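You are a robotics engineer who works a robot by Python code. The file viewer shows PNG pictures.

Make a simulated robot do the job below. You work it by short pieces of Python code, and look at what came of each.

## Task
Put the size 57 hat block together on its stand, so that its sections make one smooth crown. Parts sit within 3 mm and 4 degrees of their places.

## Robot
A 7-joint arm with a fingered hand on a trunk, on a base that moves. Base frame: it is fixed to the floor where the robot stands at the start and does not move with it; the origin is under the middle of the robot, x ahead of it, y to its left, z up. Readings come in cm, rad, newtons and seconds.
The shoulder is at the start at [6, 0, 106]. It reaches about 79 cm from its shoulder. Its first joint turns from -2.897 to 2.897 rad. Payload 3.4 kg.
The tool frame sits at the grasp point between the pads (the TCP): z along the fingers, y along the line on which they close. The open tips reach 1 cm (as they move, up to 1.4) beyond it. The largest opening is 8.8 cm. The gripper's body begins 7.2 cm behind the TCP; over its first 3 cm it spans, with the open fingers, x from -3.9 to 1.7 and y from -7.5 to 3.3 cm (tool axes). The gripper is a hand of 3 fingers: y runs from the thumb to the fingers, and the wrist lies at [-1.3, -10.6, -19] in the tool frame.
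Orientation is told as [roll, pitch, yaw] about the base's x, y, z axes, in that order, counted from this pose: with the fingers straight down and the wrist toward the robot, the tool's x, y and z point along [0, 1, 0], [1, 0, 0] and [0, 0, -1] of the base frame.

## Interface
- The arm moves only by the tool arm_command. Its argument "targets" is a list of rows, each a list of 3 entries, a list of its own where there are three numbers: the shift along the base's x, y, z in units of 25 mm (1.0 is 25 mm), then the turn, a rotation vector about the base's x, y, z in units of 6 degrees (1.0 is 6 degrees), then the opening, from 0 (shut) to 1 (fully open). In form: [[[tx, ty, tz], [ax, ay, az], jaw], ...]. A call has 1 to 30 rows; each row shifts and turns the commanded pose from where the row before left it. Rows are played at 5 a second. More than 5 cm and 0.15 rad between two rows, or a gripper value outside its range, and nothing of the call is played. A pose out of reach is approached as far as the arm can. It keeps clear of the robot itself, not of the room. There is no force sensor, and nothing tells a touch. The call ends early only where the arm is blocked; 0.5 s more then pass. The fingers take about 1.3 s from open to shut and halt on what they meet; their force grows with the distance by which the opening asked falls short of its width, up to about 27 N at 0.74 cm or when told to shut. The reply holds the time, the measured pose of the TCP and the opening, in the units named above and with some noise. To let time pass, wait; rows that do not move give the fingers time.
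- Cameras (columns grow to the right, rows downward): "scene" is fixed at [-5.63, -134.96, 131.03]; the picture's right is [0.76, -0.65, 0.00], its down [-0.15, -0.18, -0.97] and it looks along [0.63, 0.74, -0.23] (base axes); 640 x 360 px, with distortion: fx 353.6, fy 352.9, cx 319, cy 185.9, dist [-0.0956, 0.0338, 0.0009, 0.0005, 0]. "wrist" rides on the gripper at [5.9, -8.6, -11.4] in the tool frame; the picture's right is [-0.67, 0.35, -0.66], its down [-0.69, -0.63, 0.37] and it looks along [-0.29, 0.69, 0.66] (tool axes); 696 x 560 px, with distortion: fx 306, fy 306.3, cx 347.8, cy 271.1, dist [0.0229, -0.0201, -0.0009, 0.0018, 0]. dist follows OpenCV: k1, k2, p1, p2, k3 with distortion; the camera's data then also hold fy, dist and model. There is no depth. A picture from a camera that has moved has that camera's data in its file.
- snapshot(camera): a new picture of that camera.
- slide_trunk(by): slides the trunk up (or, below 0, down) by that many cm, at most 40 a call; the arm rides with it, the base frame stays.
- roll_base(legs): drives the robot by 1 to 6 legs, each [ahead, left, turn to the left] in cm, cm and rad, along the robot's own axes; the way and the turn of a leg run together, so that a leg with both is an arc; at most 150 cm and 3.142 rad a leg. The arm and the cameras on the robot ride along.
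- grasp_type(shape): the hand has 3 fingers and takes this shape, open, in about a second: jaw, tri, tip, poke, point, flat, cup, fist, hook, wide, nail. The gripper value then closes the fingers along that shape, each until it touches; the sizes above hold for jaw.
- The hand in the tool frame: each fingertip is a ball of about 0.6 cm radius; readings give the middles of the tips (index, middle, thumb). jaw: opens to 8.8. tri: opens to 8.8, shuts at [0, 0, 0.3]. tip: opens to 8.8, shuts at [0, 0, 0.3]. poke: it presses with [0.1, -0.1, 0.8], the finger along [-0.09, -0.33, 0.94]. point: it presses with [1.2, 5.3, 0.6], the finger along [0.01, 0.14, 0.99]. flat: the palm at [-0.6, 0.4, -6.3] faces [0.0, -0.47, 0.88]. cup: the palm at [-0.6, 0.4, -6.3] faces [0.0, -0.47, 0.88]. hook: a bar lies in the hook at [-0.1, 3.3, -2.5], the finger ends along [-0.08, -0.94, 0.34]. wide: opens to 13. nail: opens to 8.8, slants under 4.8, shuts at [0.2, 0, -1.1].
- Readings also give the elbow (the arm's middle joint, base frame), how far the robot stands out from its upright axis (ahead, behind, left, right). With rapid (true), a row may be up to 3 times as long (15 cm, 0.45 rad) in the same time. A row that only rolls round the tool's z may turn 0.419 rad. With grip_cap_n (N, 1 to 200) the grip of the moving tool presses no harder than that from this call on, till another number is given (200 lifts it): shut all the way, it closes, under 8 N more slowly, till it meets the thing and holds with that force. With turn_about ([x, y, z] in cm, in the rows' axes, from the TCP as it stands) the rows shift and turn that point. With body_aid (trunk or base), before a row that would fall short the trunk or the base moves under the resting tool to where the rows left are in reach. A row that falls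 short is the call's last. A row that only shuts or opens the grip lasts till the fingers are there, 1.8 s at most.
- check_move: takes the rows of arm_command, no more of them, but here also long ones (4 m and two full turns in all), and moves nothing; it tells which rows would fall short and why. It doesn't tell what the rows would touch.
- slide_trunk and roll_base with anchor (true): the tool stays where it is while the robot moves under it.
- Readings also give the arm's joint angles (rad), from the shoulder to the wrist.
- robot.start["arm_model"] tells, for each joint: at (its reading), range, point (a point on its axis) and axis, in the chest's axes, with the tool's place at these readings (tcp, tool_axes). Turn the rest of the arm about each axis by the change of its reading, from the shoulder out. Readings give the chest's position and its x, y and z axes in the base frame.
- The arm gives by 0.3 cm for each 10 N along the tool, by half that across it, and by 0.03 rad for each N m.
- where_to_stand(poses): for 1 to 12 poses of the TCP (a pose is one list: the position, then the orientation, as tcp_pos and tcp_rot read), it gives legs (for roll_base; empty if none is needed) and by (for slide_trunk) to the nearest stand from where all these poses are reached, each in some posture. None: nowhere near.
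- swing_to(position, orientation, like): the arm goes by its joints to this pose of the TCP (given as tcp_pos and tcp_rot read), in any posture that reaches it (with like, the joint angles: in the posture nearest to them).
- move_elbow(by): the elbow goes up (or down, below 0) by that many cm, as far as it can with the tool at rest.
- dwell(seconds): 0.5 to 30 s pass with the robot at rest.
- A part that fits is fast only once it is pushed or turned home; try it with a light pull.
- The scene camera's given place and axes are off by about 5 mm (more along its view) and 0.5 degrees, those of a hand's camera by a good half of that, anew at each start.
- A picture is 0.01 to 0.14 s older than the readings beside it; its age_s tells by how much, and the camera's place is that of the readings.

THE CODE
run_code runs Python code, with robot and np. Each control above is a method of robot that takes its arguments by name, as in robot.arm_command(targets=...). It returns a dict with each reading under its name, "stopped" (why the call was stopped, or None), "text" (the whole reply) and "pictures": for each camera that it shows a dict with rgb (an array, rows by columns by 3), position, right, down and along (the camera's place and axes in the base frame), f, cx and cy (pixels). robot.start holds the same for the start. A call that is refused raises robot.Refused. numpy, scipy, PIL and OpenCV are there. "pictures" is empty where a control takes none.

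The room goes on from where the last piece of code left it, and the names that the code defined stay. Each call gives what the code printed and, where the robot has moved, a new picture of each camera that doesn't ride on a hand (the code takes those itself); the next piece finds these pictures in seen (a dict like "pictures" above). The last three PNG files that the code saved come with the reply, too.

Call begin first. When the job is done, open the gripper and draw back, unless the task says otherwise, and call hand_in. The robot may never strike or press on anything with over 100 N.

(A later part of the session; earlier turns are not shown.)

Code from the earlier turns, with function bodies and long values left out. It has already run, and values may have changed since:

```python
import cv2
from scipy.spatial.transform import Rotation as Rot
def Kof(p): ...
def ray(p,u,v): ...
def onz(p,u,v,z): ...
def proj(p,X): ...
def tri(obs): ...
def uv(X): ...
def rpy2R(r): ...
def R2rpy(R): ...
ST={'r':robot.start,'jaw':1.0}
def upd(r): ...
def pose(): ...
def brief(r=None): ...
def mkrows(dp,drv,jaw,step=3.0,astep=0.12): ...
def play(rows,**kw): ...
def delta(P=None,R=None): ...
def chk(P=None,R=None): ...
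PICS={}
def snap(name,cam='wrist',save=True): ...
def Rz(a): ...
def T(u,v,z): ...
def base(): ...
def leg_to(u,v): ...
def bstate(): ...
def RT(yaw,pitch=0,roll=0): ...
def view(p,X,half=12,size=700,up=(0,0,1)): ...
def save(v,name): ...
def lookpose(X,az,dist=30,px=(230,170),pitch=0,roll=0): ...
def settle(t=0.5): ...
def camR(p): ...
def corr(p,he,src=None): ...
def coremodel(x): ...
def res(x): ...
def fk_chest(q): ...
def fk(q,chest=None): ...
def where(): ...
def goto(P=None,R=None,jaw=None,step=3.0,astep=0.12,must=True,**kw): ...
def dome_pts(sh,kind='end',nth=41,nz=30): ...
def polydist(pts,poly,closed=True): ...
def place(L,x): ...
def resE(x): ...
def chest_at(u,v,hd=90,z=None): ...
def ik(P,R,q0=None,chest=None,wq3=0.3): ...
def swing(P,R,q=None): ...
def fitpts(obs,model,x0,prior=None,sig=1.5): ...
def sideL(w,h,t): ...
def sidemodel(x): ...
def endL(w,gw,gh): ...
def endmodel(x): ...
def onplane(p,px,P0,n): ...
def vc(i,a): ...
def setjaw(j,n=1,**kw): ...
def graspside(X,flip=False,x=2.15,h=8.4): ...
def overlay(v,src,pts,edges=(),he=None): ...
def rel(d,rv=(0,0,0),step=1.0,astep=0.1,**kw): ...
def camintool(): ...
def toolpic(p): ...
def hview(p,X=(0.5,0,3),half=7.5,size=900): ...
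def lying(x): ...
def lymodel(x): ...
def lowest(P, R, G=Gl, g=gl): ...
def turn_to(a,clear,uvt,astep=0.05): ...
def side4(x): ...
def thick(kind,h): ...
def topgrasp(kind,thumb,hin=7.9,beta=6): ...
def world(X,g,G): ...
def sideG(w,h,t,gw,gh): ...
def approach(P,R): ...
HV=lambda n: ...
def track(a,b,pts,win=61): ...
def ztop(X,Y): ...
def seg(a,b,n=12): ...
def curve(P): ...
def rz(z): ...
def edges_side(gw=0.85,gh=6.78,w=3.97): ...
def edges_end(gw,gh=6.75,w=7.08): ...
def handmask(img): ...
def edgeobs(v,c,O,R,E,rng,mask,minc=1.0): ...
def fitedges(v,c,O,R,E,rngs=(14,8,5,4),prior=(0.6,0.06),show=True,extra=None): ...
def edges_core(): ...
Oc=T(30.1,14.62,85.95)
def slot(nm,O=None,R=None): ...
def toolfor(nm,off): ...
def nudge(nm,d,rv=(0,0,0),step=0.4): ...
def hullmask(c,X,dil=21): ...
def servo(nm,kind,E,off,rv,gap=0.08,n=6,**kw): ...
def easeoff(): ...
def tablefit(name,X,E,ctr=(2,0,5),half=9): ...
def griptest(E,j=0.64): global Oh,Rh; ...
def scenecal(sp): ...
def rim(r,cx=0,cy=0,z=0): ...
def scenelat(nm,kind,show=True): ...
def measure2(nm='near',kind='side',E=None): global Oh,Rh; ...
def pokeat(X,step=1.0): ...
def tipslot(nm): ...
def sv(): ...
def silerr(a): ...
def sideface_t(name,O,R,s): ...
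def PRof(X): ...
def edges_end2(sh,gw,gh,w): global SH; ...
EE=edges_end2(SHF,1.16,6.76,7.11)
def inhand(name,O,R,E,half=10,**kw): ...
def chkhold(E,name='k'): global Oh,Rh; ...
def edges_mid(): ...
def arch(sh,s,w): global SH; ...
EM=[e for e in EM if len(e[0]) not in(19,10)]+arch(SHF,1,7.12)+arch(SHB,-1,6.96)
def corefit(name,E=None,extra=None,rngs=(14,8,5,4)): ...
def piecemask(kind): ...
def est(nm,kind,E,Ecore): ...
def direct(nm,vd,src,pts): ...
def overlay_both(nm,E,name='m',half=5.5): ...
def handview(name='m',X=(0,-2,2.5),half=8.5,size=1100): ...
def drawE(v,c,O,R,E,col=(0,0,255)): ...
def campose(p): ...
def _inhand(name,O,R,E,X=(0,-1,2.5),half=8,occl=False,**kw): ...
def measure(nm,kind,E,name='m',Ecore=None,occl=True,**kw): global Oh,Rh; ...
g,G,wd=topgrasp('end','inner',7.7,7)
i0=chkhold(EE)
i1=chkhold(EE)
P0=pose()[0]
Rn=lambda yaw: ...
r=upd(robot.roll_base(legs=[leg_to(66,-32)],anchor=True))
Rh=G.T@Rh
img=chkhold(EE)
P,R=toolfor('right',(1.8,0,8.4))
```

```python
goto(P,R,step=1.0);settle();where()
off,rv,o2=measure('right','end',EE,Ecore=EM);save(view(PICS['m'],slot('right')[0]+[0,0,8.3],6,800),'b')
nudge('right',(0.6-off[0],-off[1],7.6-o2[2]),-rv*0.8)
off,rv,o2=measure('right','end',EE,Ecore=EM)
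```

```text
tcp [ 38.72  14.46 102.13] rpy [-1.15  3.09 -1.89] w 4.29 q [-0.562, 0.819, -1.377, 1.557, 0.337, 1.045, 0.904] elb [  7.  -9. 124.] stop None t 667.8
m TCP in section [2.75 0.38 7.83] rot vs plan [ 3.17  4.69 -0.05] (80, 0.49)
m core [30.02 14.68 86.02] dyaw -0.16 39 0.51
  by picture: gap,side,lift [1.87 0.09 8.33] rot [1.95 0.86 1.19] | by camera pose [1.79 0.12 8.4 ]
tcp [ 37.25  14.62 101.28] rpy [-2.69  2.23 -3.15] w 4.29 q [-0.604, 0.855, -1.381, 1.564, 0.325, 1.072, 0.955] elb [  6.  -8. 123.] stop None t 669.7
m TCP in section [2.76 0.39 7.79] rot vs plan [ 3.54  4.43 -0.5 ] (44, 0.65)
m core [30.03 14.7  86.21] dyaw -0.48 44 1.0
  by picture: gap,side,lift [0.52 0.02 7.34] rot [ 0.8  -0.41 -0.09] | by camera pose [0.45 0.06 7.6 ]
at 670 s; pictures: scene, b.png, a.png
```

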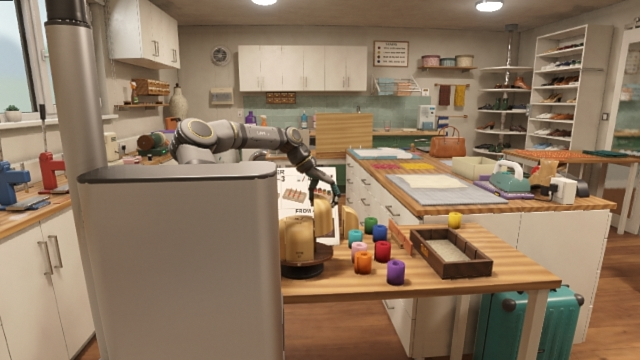

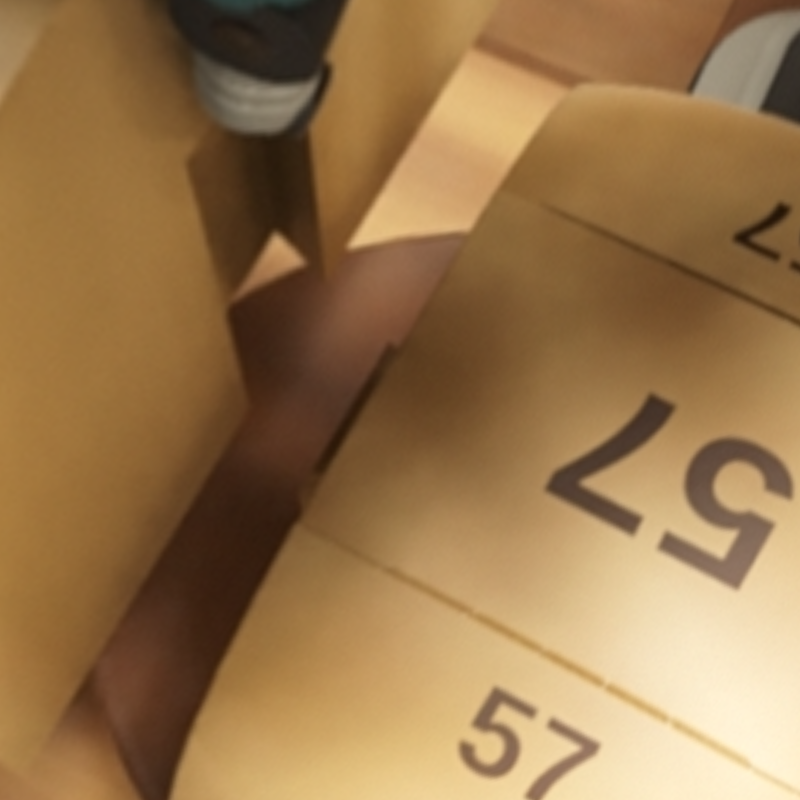

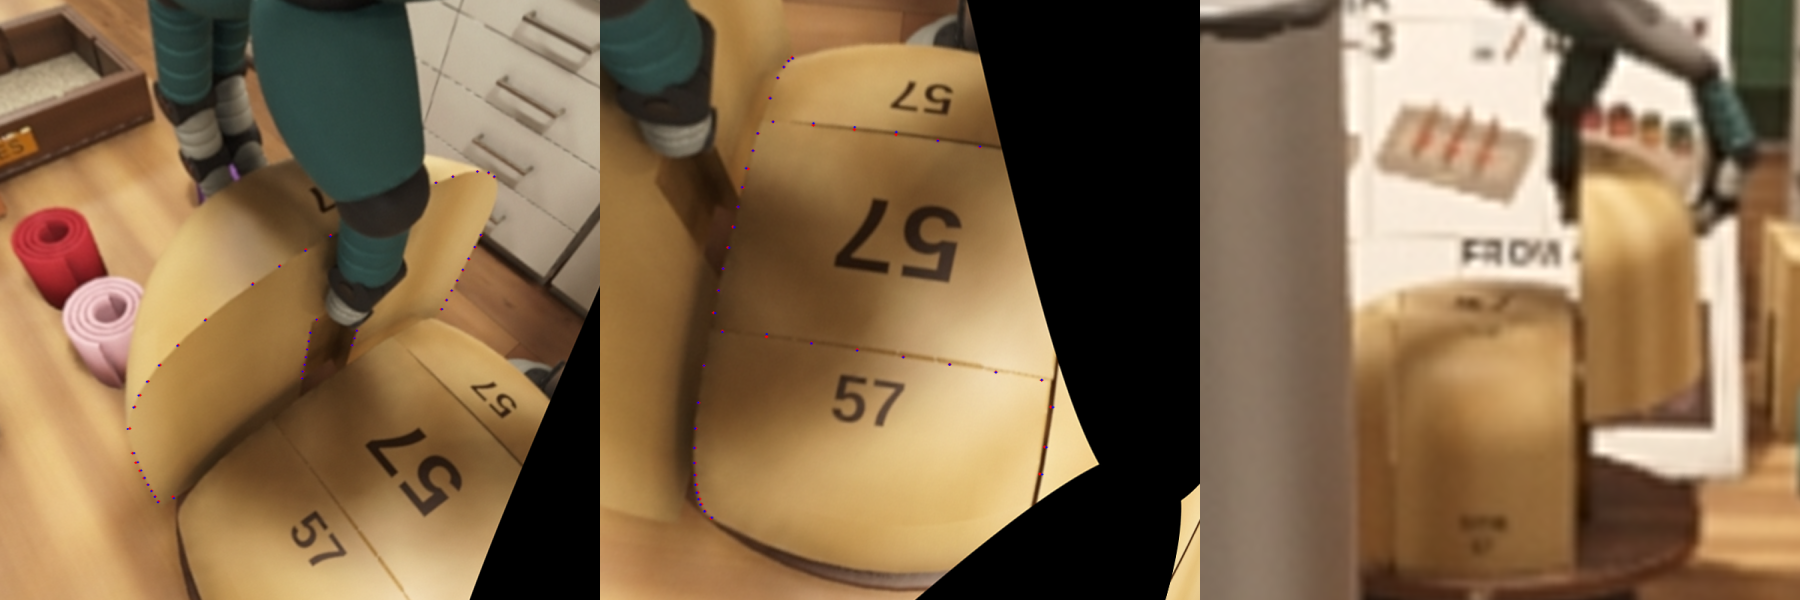

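```python
nudge('right',(-0.38,-0.05,-0.5),(-0.4,0.2,0))
off,rv,o2=measure('right','end',EE,Ecore=EM)
vd=view(PICS['m'],slot('right')[0]+[0,0,10.3],4.5,900)
save([cv2.convertScaleAbs(vd['rgb'],alpha=1.35),view(snap('s','scene',False),slot('right')[0]+[0,0,10],6,900)],'b')
```

```text
tcp [ 36.9   14.66 100.71] rpy [-3.21  2.12 -3.09] w 4.29 q [-0.606, 0.866, -1.372, 1.564, 0.325, 1.073, 0.963] elb [  6.  -8. 122.] stop None t 671.0
m TCP in section [2.78 0.32 7.74] rot vs plan [ 3.32  3.67 -1.82] (38, 0.58)
m core [30.08 14.65 86.11] dyaw -0.38 44 0.55
  by picture: gap,side,lift [0.3  0.14 6.81] rot [ 0.1  -1.29 -1.43] | by camera pose [0.29 0.14 6.97]
at 671 s; pictures: scene, a.png, b.png
```

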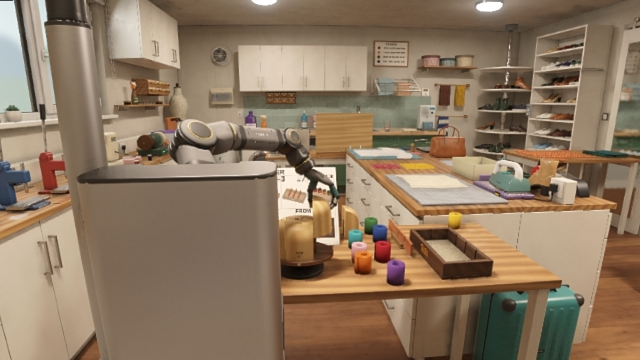

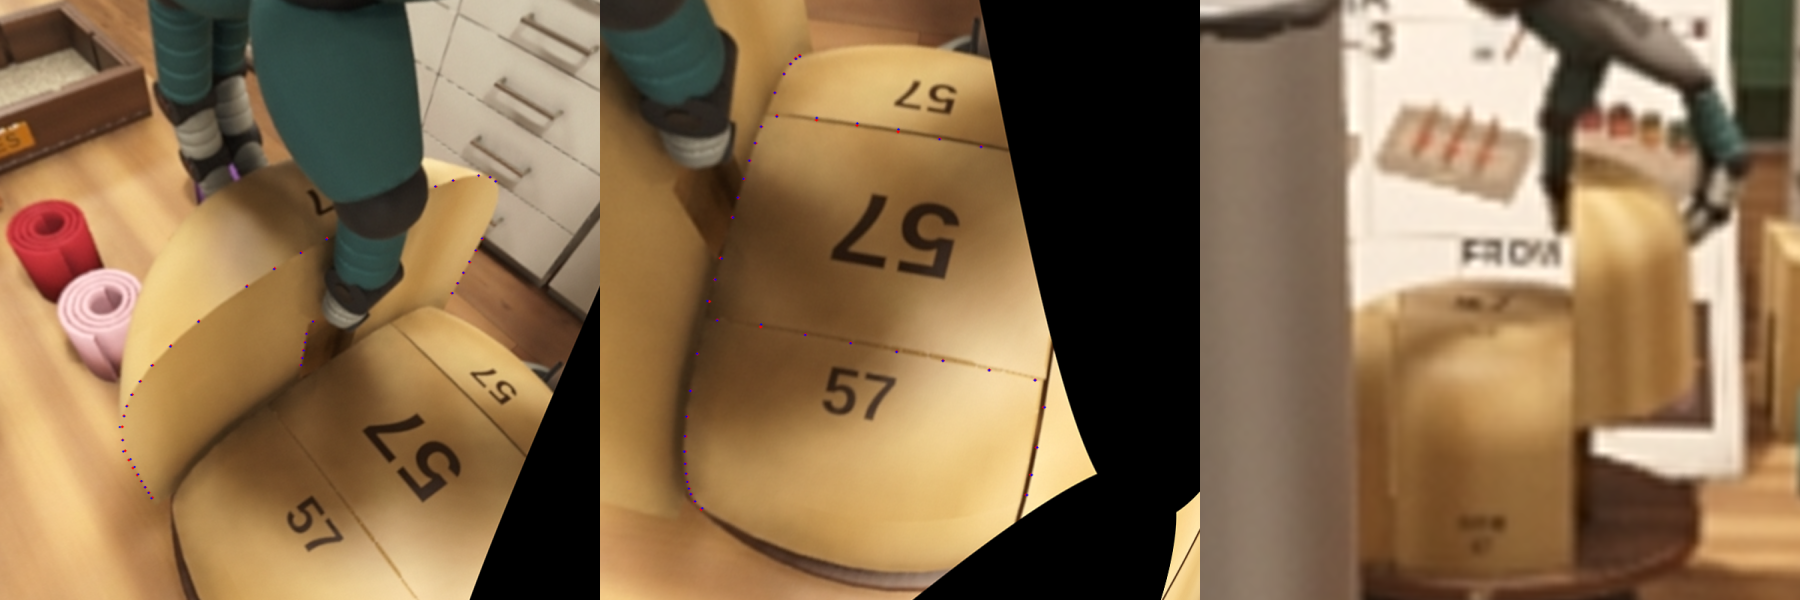

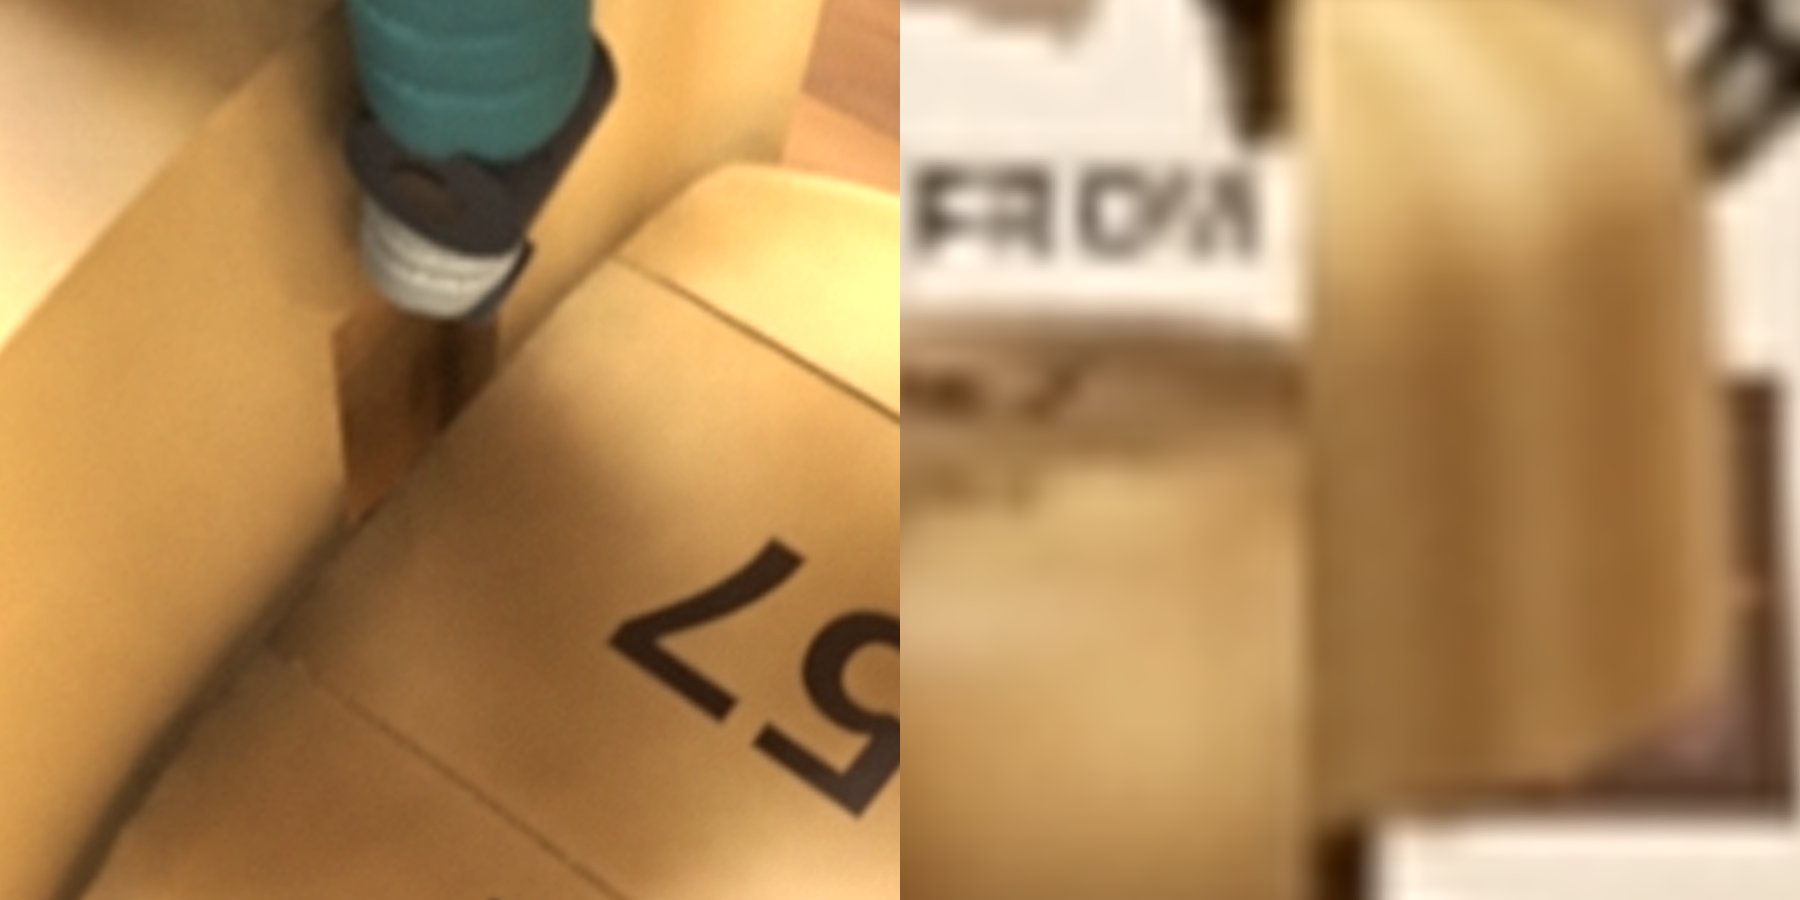

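```python
direct('right',vd,PICS['m'],[(262,640),(608,256),(348,528),(497,372)])
```

```text
[[2.79, 10.44], [-2.82, 10.3], [1.5, 10.73], [-0.85, 10.5]]
direct side 0.34 seam distance 5.61
at 671 s; pictures: none, as the robot has not moved
```

```python
nudge('right',(-0.08,-0.15,0),(0,0.6,1.0))
off,rv,o2=measure('right','end',EE,Ecore=EM)
vd=view(PICS['m'],slot('right')[0]+[0,0,10.3],4.5,900)
save([cv2.convertScaleAbs(vd['rgb'],alpha=1.35),view(snap('s','scene',False),slot('right')[0]+[0,0,10],6,900)],'b')
```

```text
tcp [ 36.92  14.66 100.7 ] rpy [-3.15  3.04 -2.64] w 4.3 q [-0.595, 0.853, -1.363, 1.56, 0.33, 1.073, 0.946] elb [  6.  -8. 123.] stop None t 672.2
m TCP in section [2.77 0.41 7.73] rot vs plan [ 4.09  3.71 -1.36] (35, 0.55)
m core [30.04 14.62 86.06] dyaw -0.34 45 1.0
  by picture: gap,side,lift [0.22 0.13 6.89] rot [ 1.01 -0.22 -0.48] | by camera pose [0.16 0.1  6.99]
at 672 s; pictures: scene, a.png, b.png
```

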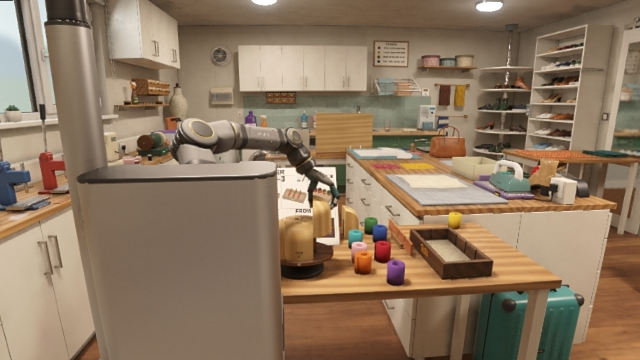

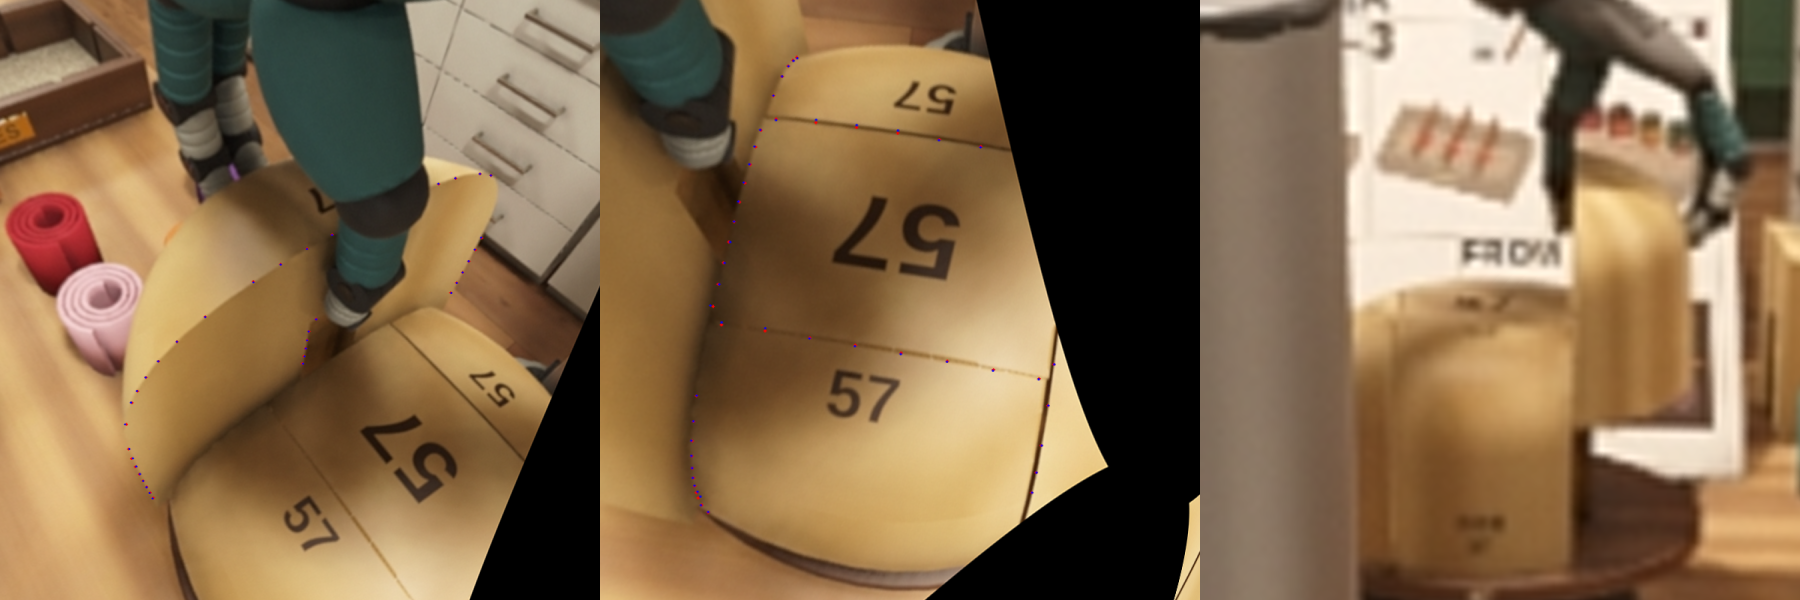

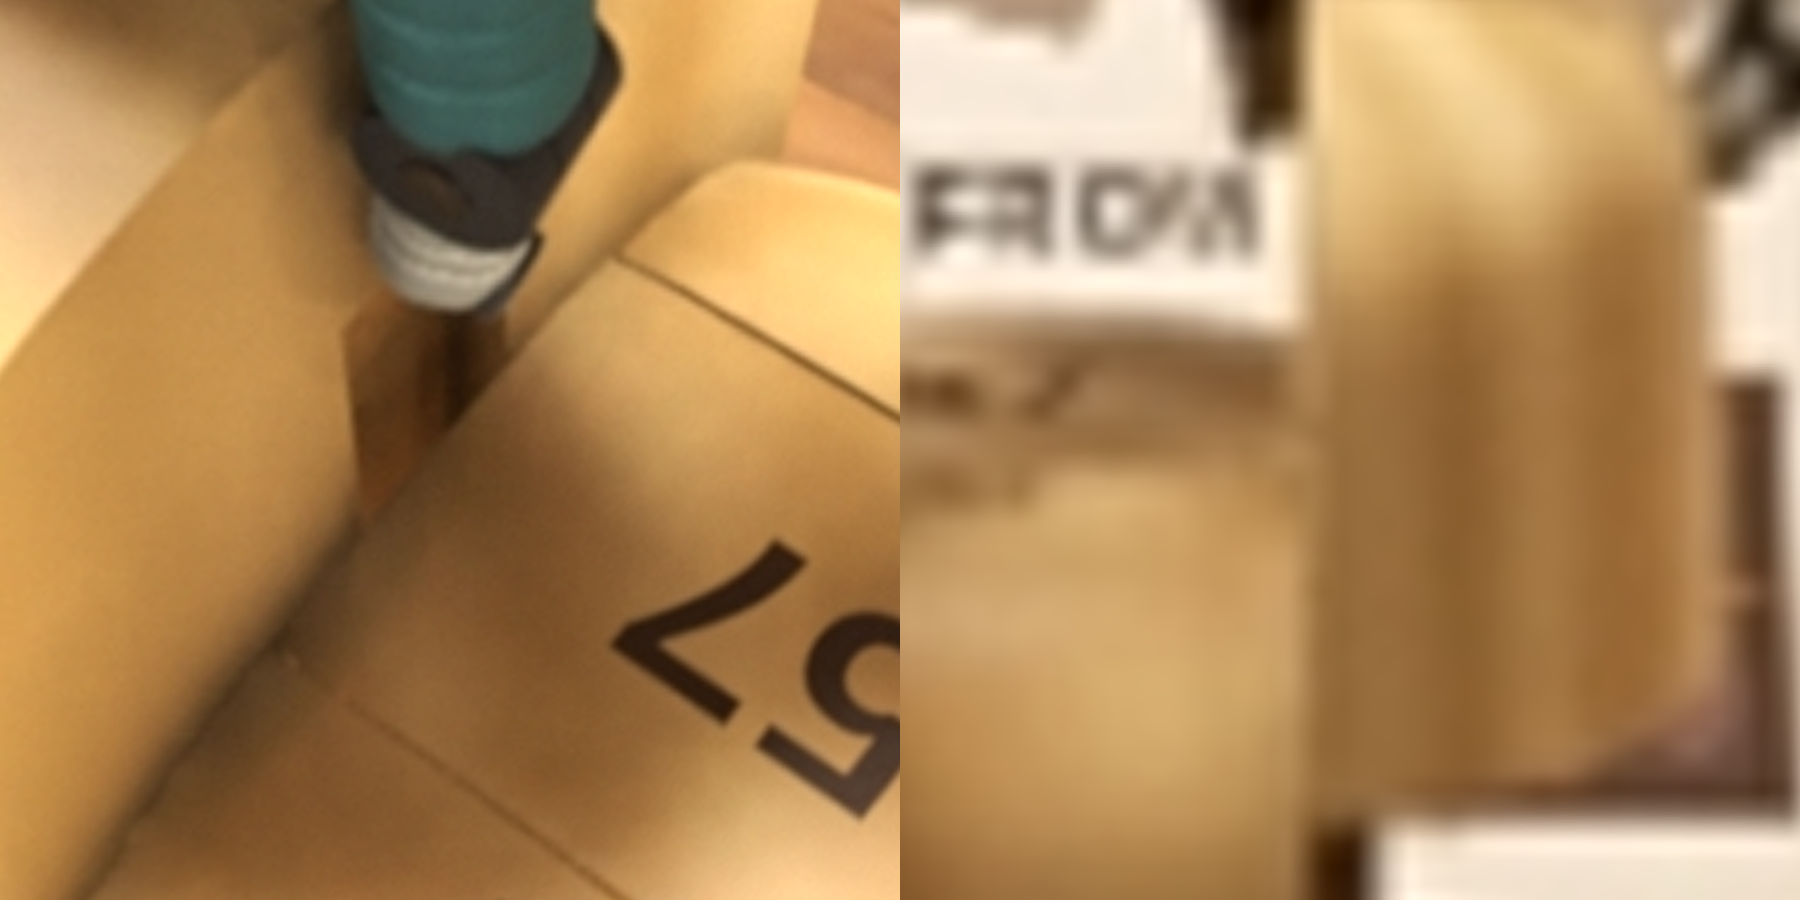

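```python
direct('right',vd,PICS['m'],[(268,642),(608,256),(361,522),(505,362)])
nudge('right',(0,-0.15,-0.1),(-0.5,0,0.2))
off,rv,o2=measure('right','end',EE,Ecore=EM)
if -0.2<off[1]<0.08:
    z0=pose()[0][2];nudge('right',(0,0,-0.85),step=0.15);off,rv,o2=measure('right','end',EE,Ecore=EM);print('went down',z0-pose()[0][2])
```

```text
[[2.74, 10.34], [-2.85, 10.23], [1.32, 10.6], [-1.0, 10.5]]
direct side 0.22 seam distance 5.59
tcp [ 36.97  14.38 100.66] rpy [-3.61  3.04 -2.06] w 4.3 q [-0.599, 0.852, -1.363, 1.569, 0.325, 1.068, 0.937] elb [  6.  -8. 123.] stop None t 673.4
m TCP in section [2.75 0.4  7.77] rot vs plan [ 4.12  3.97 -1.35] (37, 0.57)
m core [30.   14.71 86.05] dyaw -0.05 44 1.4
  by picture: gap,side,lift [ 0.21 -0.12  6.74] rot [ 0.52 -0.02 -0.22] | by camera pose [ 0.11 -0.04  6.84]
tcp [36.92 14.48 99.83] rpy [-3.61  3.04 -2.06] w 4.27 q [-0.595, 0.862, -1.351, 1.581, 0.332, 1.051, 0.942] elb [  7.  -8. 123.] stop None t 675.6
m TCP in section [2.76 0.42 7.72] rot vs plan [ 4.34  3.56 -1.41] (34, 0.64)
m core [30.14 14.69 86.05] dyaw -0.25 43 0.99
  by picture: gap,side,lift [ 0.27 -0.07  5.94] rot [ 0.74 -0.42 -0.06] | by camera pose [ 0.31 -0.02  6.04]
went down 0.8299999999999983
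at 676 s; pictures: scene, a.png
```

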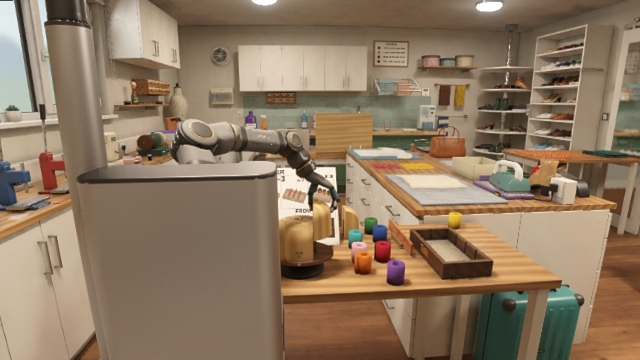

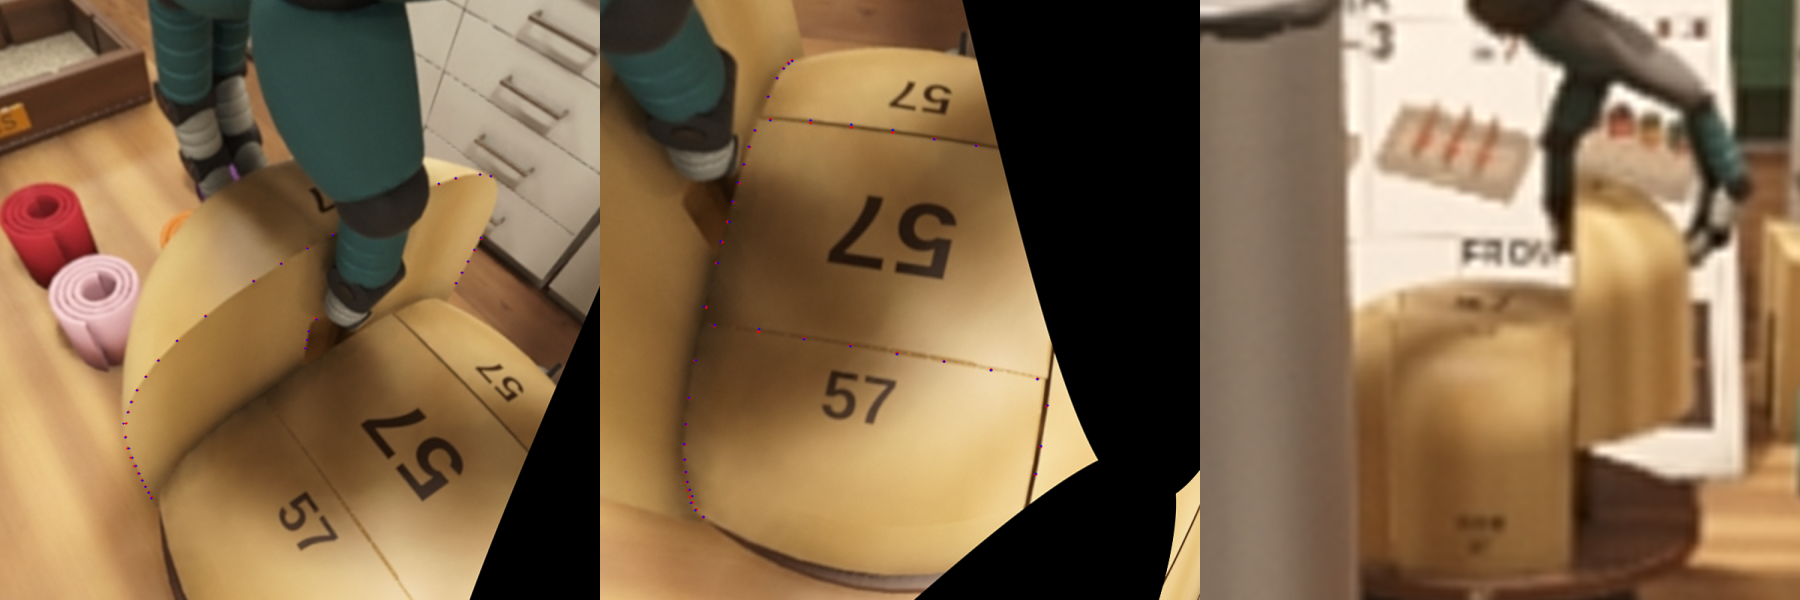

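```python
nudge('right',(-0.03,0,-1.3),step=0.25);off,rv,o2=measure('right','end',EE,Ecore=EM)
if o2[2]<5.0:
    nudge('right',(0,0,3.65-o2[2]),step=0.25);off,rv,o2=measure('right','end',EE,Ecore=EM)
```

```text
tcp [36.96 14.49 98.5 ] rpy [-3.61  3.04 -2.06] w 4.32 q [-0.593, 0.874, -1.333, 1.604, 0.342, 1.019, 0.948] elb [  6.  -8. 122.] stop None t 677.8
m TCP in section [2.78 0.3  7.74] rot vs plan [ 3.98  3.65 -2.05] (29, 0.38)
m core [30.05 14.66 86.1 ] dyaw -0.29 37 0.56
  by picture: gap,side,lift [ 0.25 -0.05  4.72] rot [ 0.41 -0.32 -0.63] | by camera pose [ 0.2  -0.04  4.87]
tcp [36.91 14.5  97.44] rpy [-3.5   3.09 -2.24] w 4.32 q [-0.586, 0.888, -1.314, 1.614, 0.353, 0.995, 0.955] elb [  6.  -8. 122.] stop None t 679.9
m TCP in section [2.76 0.36 7.68] rot vs plan [ 3.25  2.78 -1.9 ] (23, 0.41)
m core [30.11 14.65 86.18] dyaw -0.52 35 0.95
  by picture: gap,side,lift [ 0.39 -0.11  3.58] rot [-0.3  -1.18 -0.31] | by camera pose [ 0.39 -0.12  3.82]
at 680 s; pictures: scene, a.png
```

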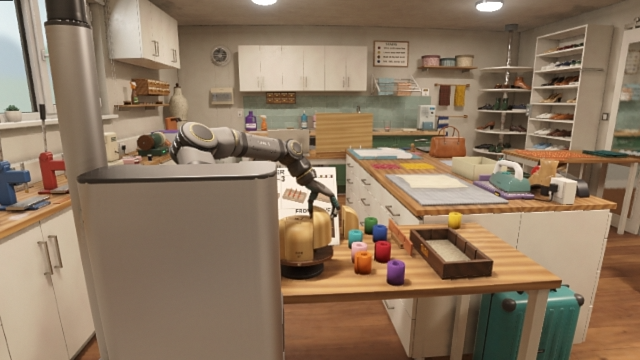

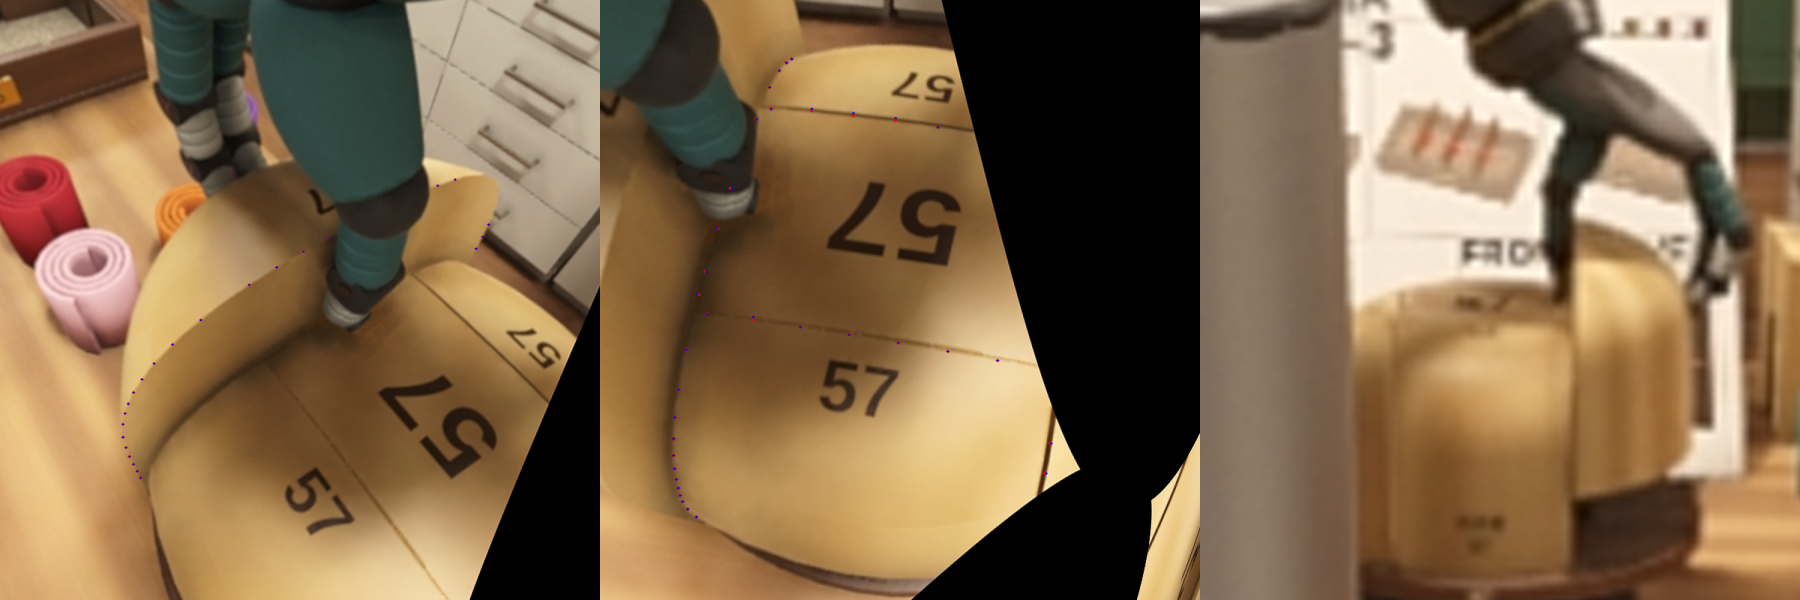

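```python
for cap in (8,4,2,1): setjaw(0.0,2,grip_cap_n=cap)
a=view(snap('s','scene',False),Oc+[0,0,8],13,600)
setjaw(0.72,2);setjaw(0.9,2,grip_cap_n=200);settle();where()
p=snap('m',save=False)
save([a,view(p,Oc+[0,0,8],9,600),view(snap('s','scene',False),Oc+[0,0,8],13,600)],'a')
```

```text
w 4.58 [[0.53, 2.73, 0.3], [-0.87, 2.78, 0.29], [-0.02, -3.1, 0.28]]
w 4.78 [[0.48, 2.82, 0.36], [-0.87, 2.78, 0.29], [0.04, -3.22, 0.32]]
w 4.95 [[0.49, 2.99, 0.49], [-0.89, 2.96, 0.35], [0.04, -3.22, 0.32]]
w 4.45 [[0.48, 2.61, 0.39], [-0.91, 2.65, 0.35], [-0.06, -3.0, 0.37]]
w 6.31 [[0.54, 3.75, 0.44], [-0.92, 3.77, 0.34], [0.05, -3.96, 0.14]]
w 7.83 [[0.52, 4.5, 0.35], [-0.91, 4.41, 0.28], [0.03, -4.54, 0.16]]
tcp [36.9  14.55 97.25] rpy [-3.67  2.98 -2.12] w 7.83 q [-0.586, 0.89, -1.314, 1.616, 0.353, 0.993, 0.955] elb [  6.  -8. 122.] stop None t 686.4
at 686 s; pictures: scene, a.png
```

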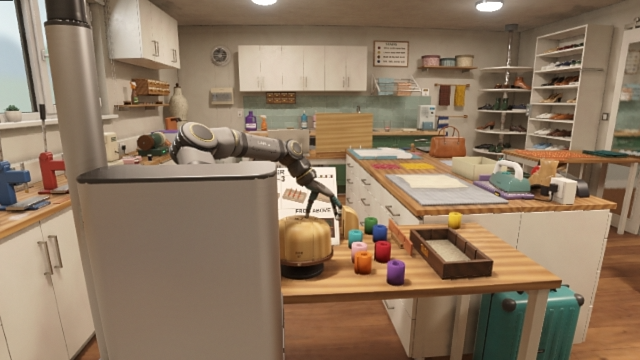

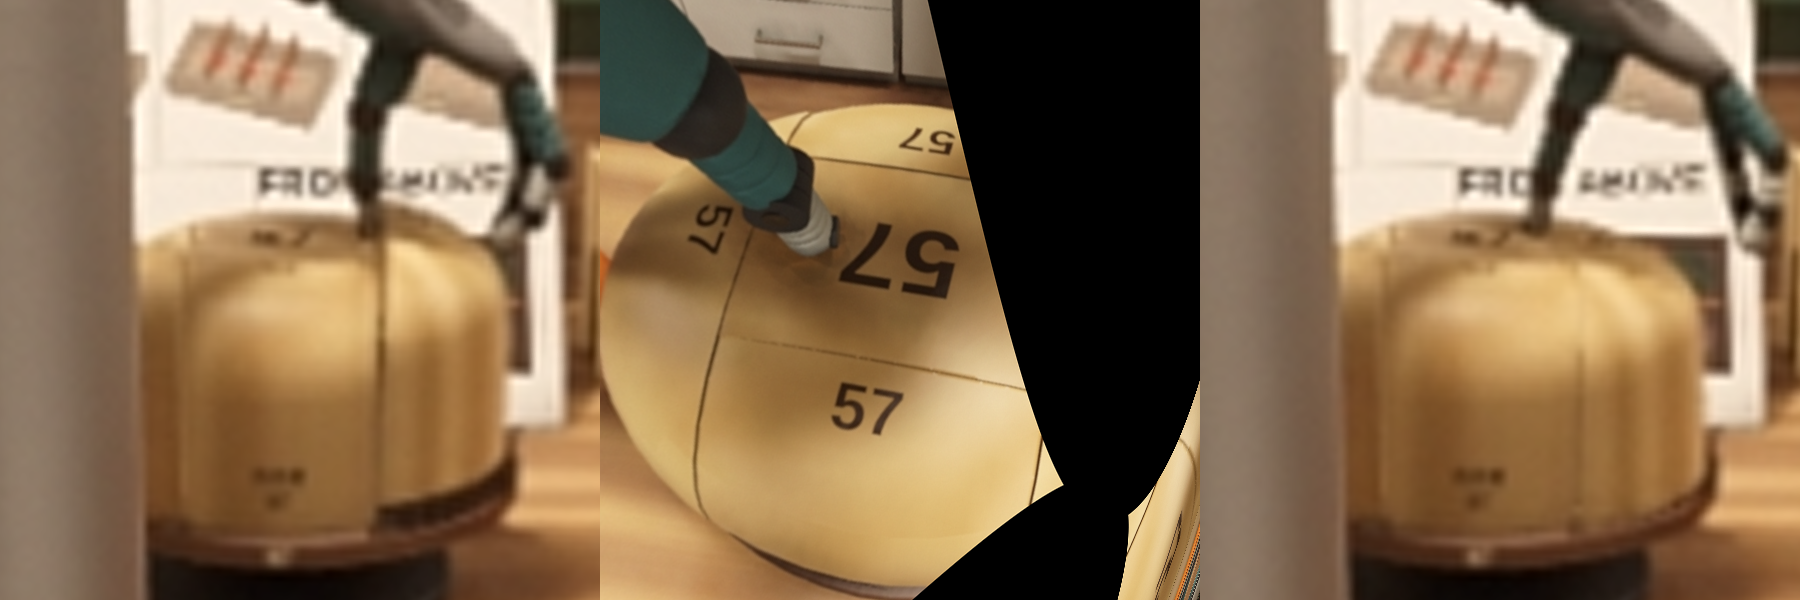

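```python
rel((0,0,9),step=1.5)
goto(T(22,5,110),RT(40));where()
upd(robot.roll_base(legs=[leg_to(34,-35)]));bstate()
swing(T(30,3,110),RT(70))
VZ={}
for az in (45,0,87,130,172):
    P,R=lookpose(Oc+[0,0,5],az,29);P[2]+=3;goto(P,R);settle();where();VZ[az]=view(snap('z%d'%az,save=False),Oc+[0,0,5],12,900)
save([VZ[0],VZ[45]],'a');save([VZ[87],VZ[130]],'b');save(VZ[172],'c')
```

```text
tcp [ 22.03   5.19 109.78] rpy [ 0.06 -0.06 39.99] w 7.83 q [-1.92, 0.735, -2.325, 2.168, 0.281, 0.925, 0.393] elb [ -0. -30. 127.] stop None t 690.7
base uv [ 33.88 -34.9 ] hd 90.81291189775675 [41.8, 27.6, 27.5, 28.0] None
tcp [ 29.98   3.05 109.99] rpy [-0.23  0.11 69.96] w 7.84 q [-0.241, -0.459, 0.024, 2.199, -0.45, 0.909, 0.815] elb [ 36. -37. 131.] stop None t 696.0
tcp [ 26.11  -0.67 103.3 ] rpy [ 0.23 -0.52 30.54] w 7.84 q [-0.089, -0.248, 0.483, 2.225, -0.576, 1.222, 1.834] elb [ 33. -33. 132.] stop None t 698.1
tcp [ 16.38   6.92 102.99] rpy [ -0.11   0.11 -14.04] w 7.84 q [-0.253, 0.574, 0.557, 1.323, -0.611, 1.892, 2.623] elb [ 28. -14. 127.] stop None t 701.1
tcp [ 37.5    0.5  102.85] rpy [ 0.06  0.29 72.42] w 7.84 q [-0.108, -0.565, -0.159, 2.501, -0.428, 0.614, 0.546] elb [ 36. -40. 130.] stop None t 704.8
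tcp [ 44.67   9.26 103.24] rpy [ -0.06  -0.06 115.68] w 7.84 q [-1.215, -0.456, -1.506, 1.976, 0.005, 0.728, -0.834] elb [ 46. -30. 130.] stop None t 708.0
tcp [ 44.55  20.84 103.11] rpy [  0.46  -0.06 157.51] w 7.84 q [-2.204, -1.025, -1.939, 0.951, -0.307, 1.419, -1.267] elb [ 50. -13. 119.] stop None t 710.4
at 710 s; pictures: scene, a.png, b.png, c.png
```

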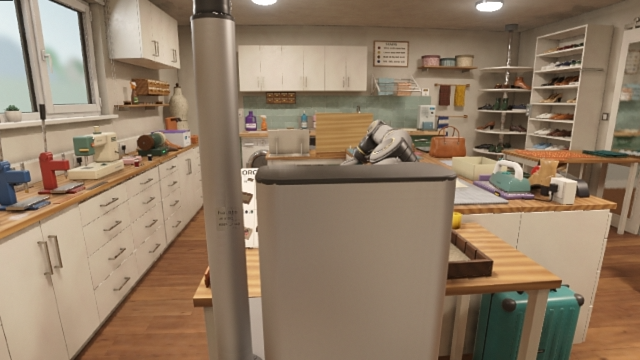

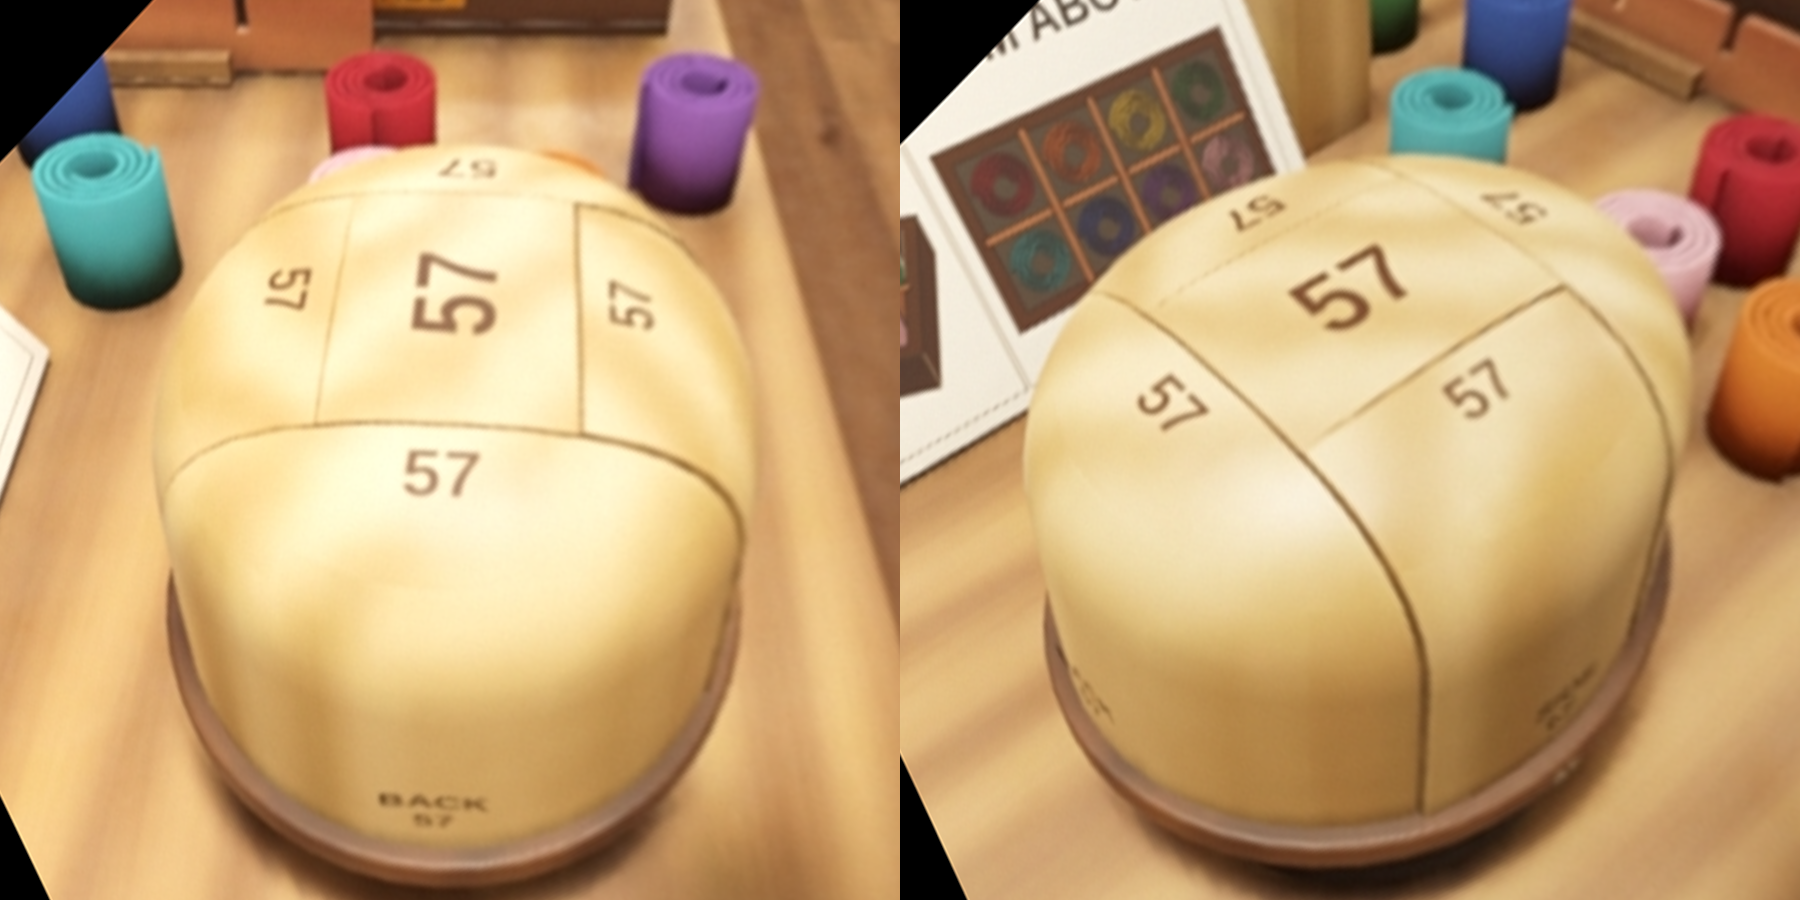

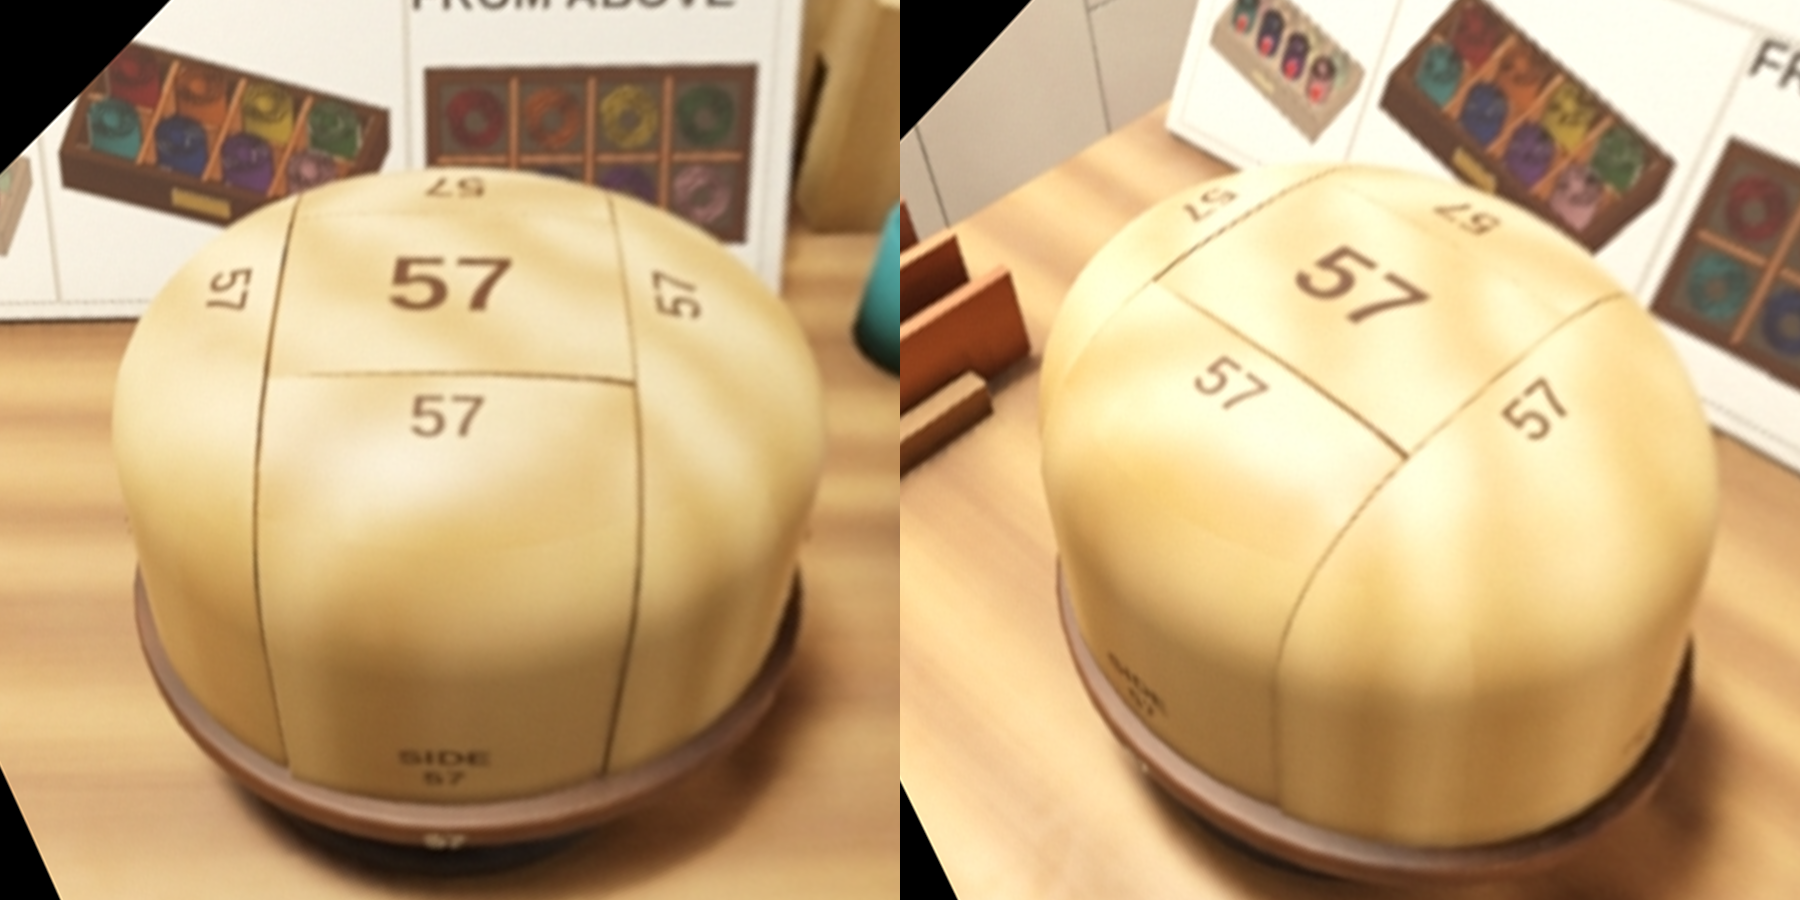

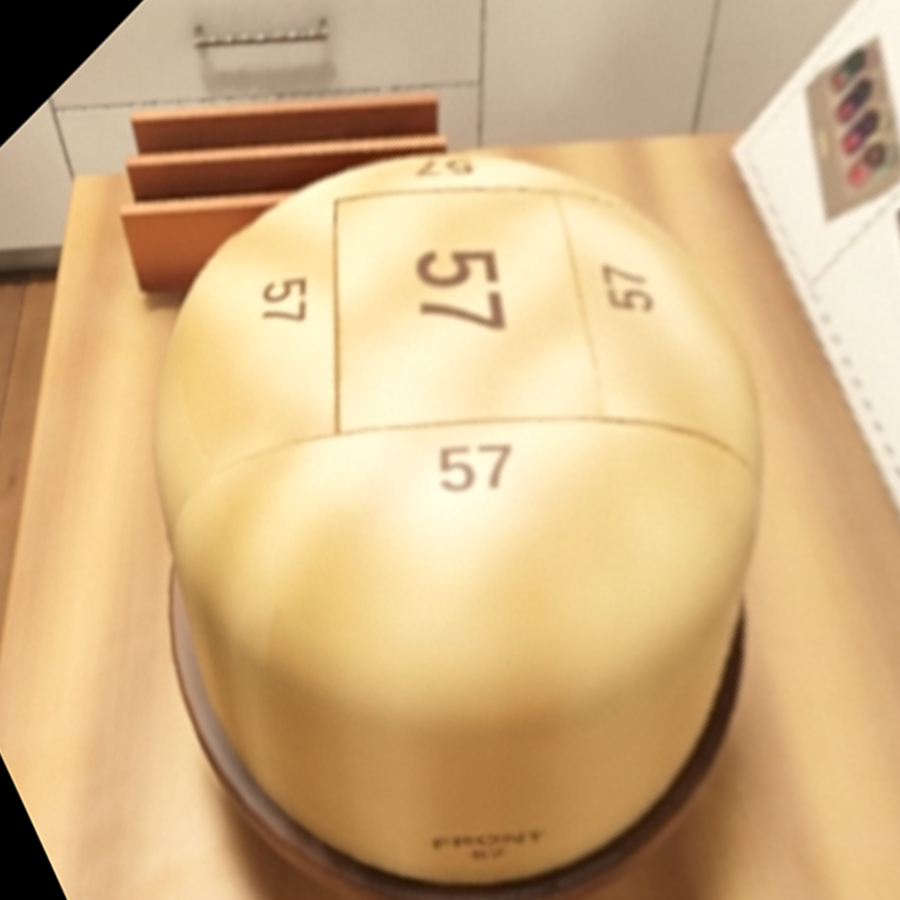

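```python
setjaw(1.0)
where()
goto(T(45,14,112),RT(130))
where()
goto(T(45,2,114),RT(90))
where()
print(bstate())
```

```text
w 8.1 [[0.5, 4.87, 0.13], [-0.88, 4.99, 0.29], [0.0, -5.01, 0.18]]
tcp [ 44.55  20.84 103.12] rpy [  0.46  -0.06 157.51] w 8.1 q [-2.204, -1.025, -1.939, 0.951, -0.307, 1.419, -1.265] elb [ 50. -13. 119.] stop None t 715.5
tcp [ 44.99  13.78 112.01] rpy [ -0.4    0.46 130.  ] w 8.1 q [-1.656, -0.555, -1.73, 1.456, -0.065, 1.148, -0.901] elb [ 47. -24. 128.] stop None t 717.4
tcp [ 45.07   1.96 114.2 ] rpy [ 0.   -0.46 89.84] w 8.1 q [-0.365, -0.56, -0.623, 2.033, -0.188, 0.937, -0.209] elb [ 40. -39. 129.] stop None t 719.6
base uv [ 33.86 -34.9 ] hd 90.81291189775675 [43.3, 27.6, 27.5, 28.0] None
None
at 720 s; pictures: scene
```

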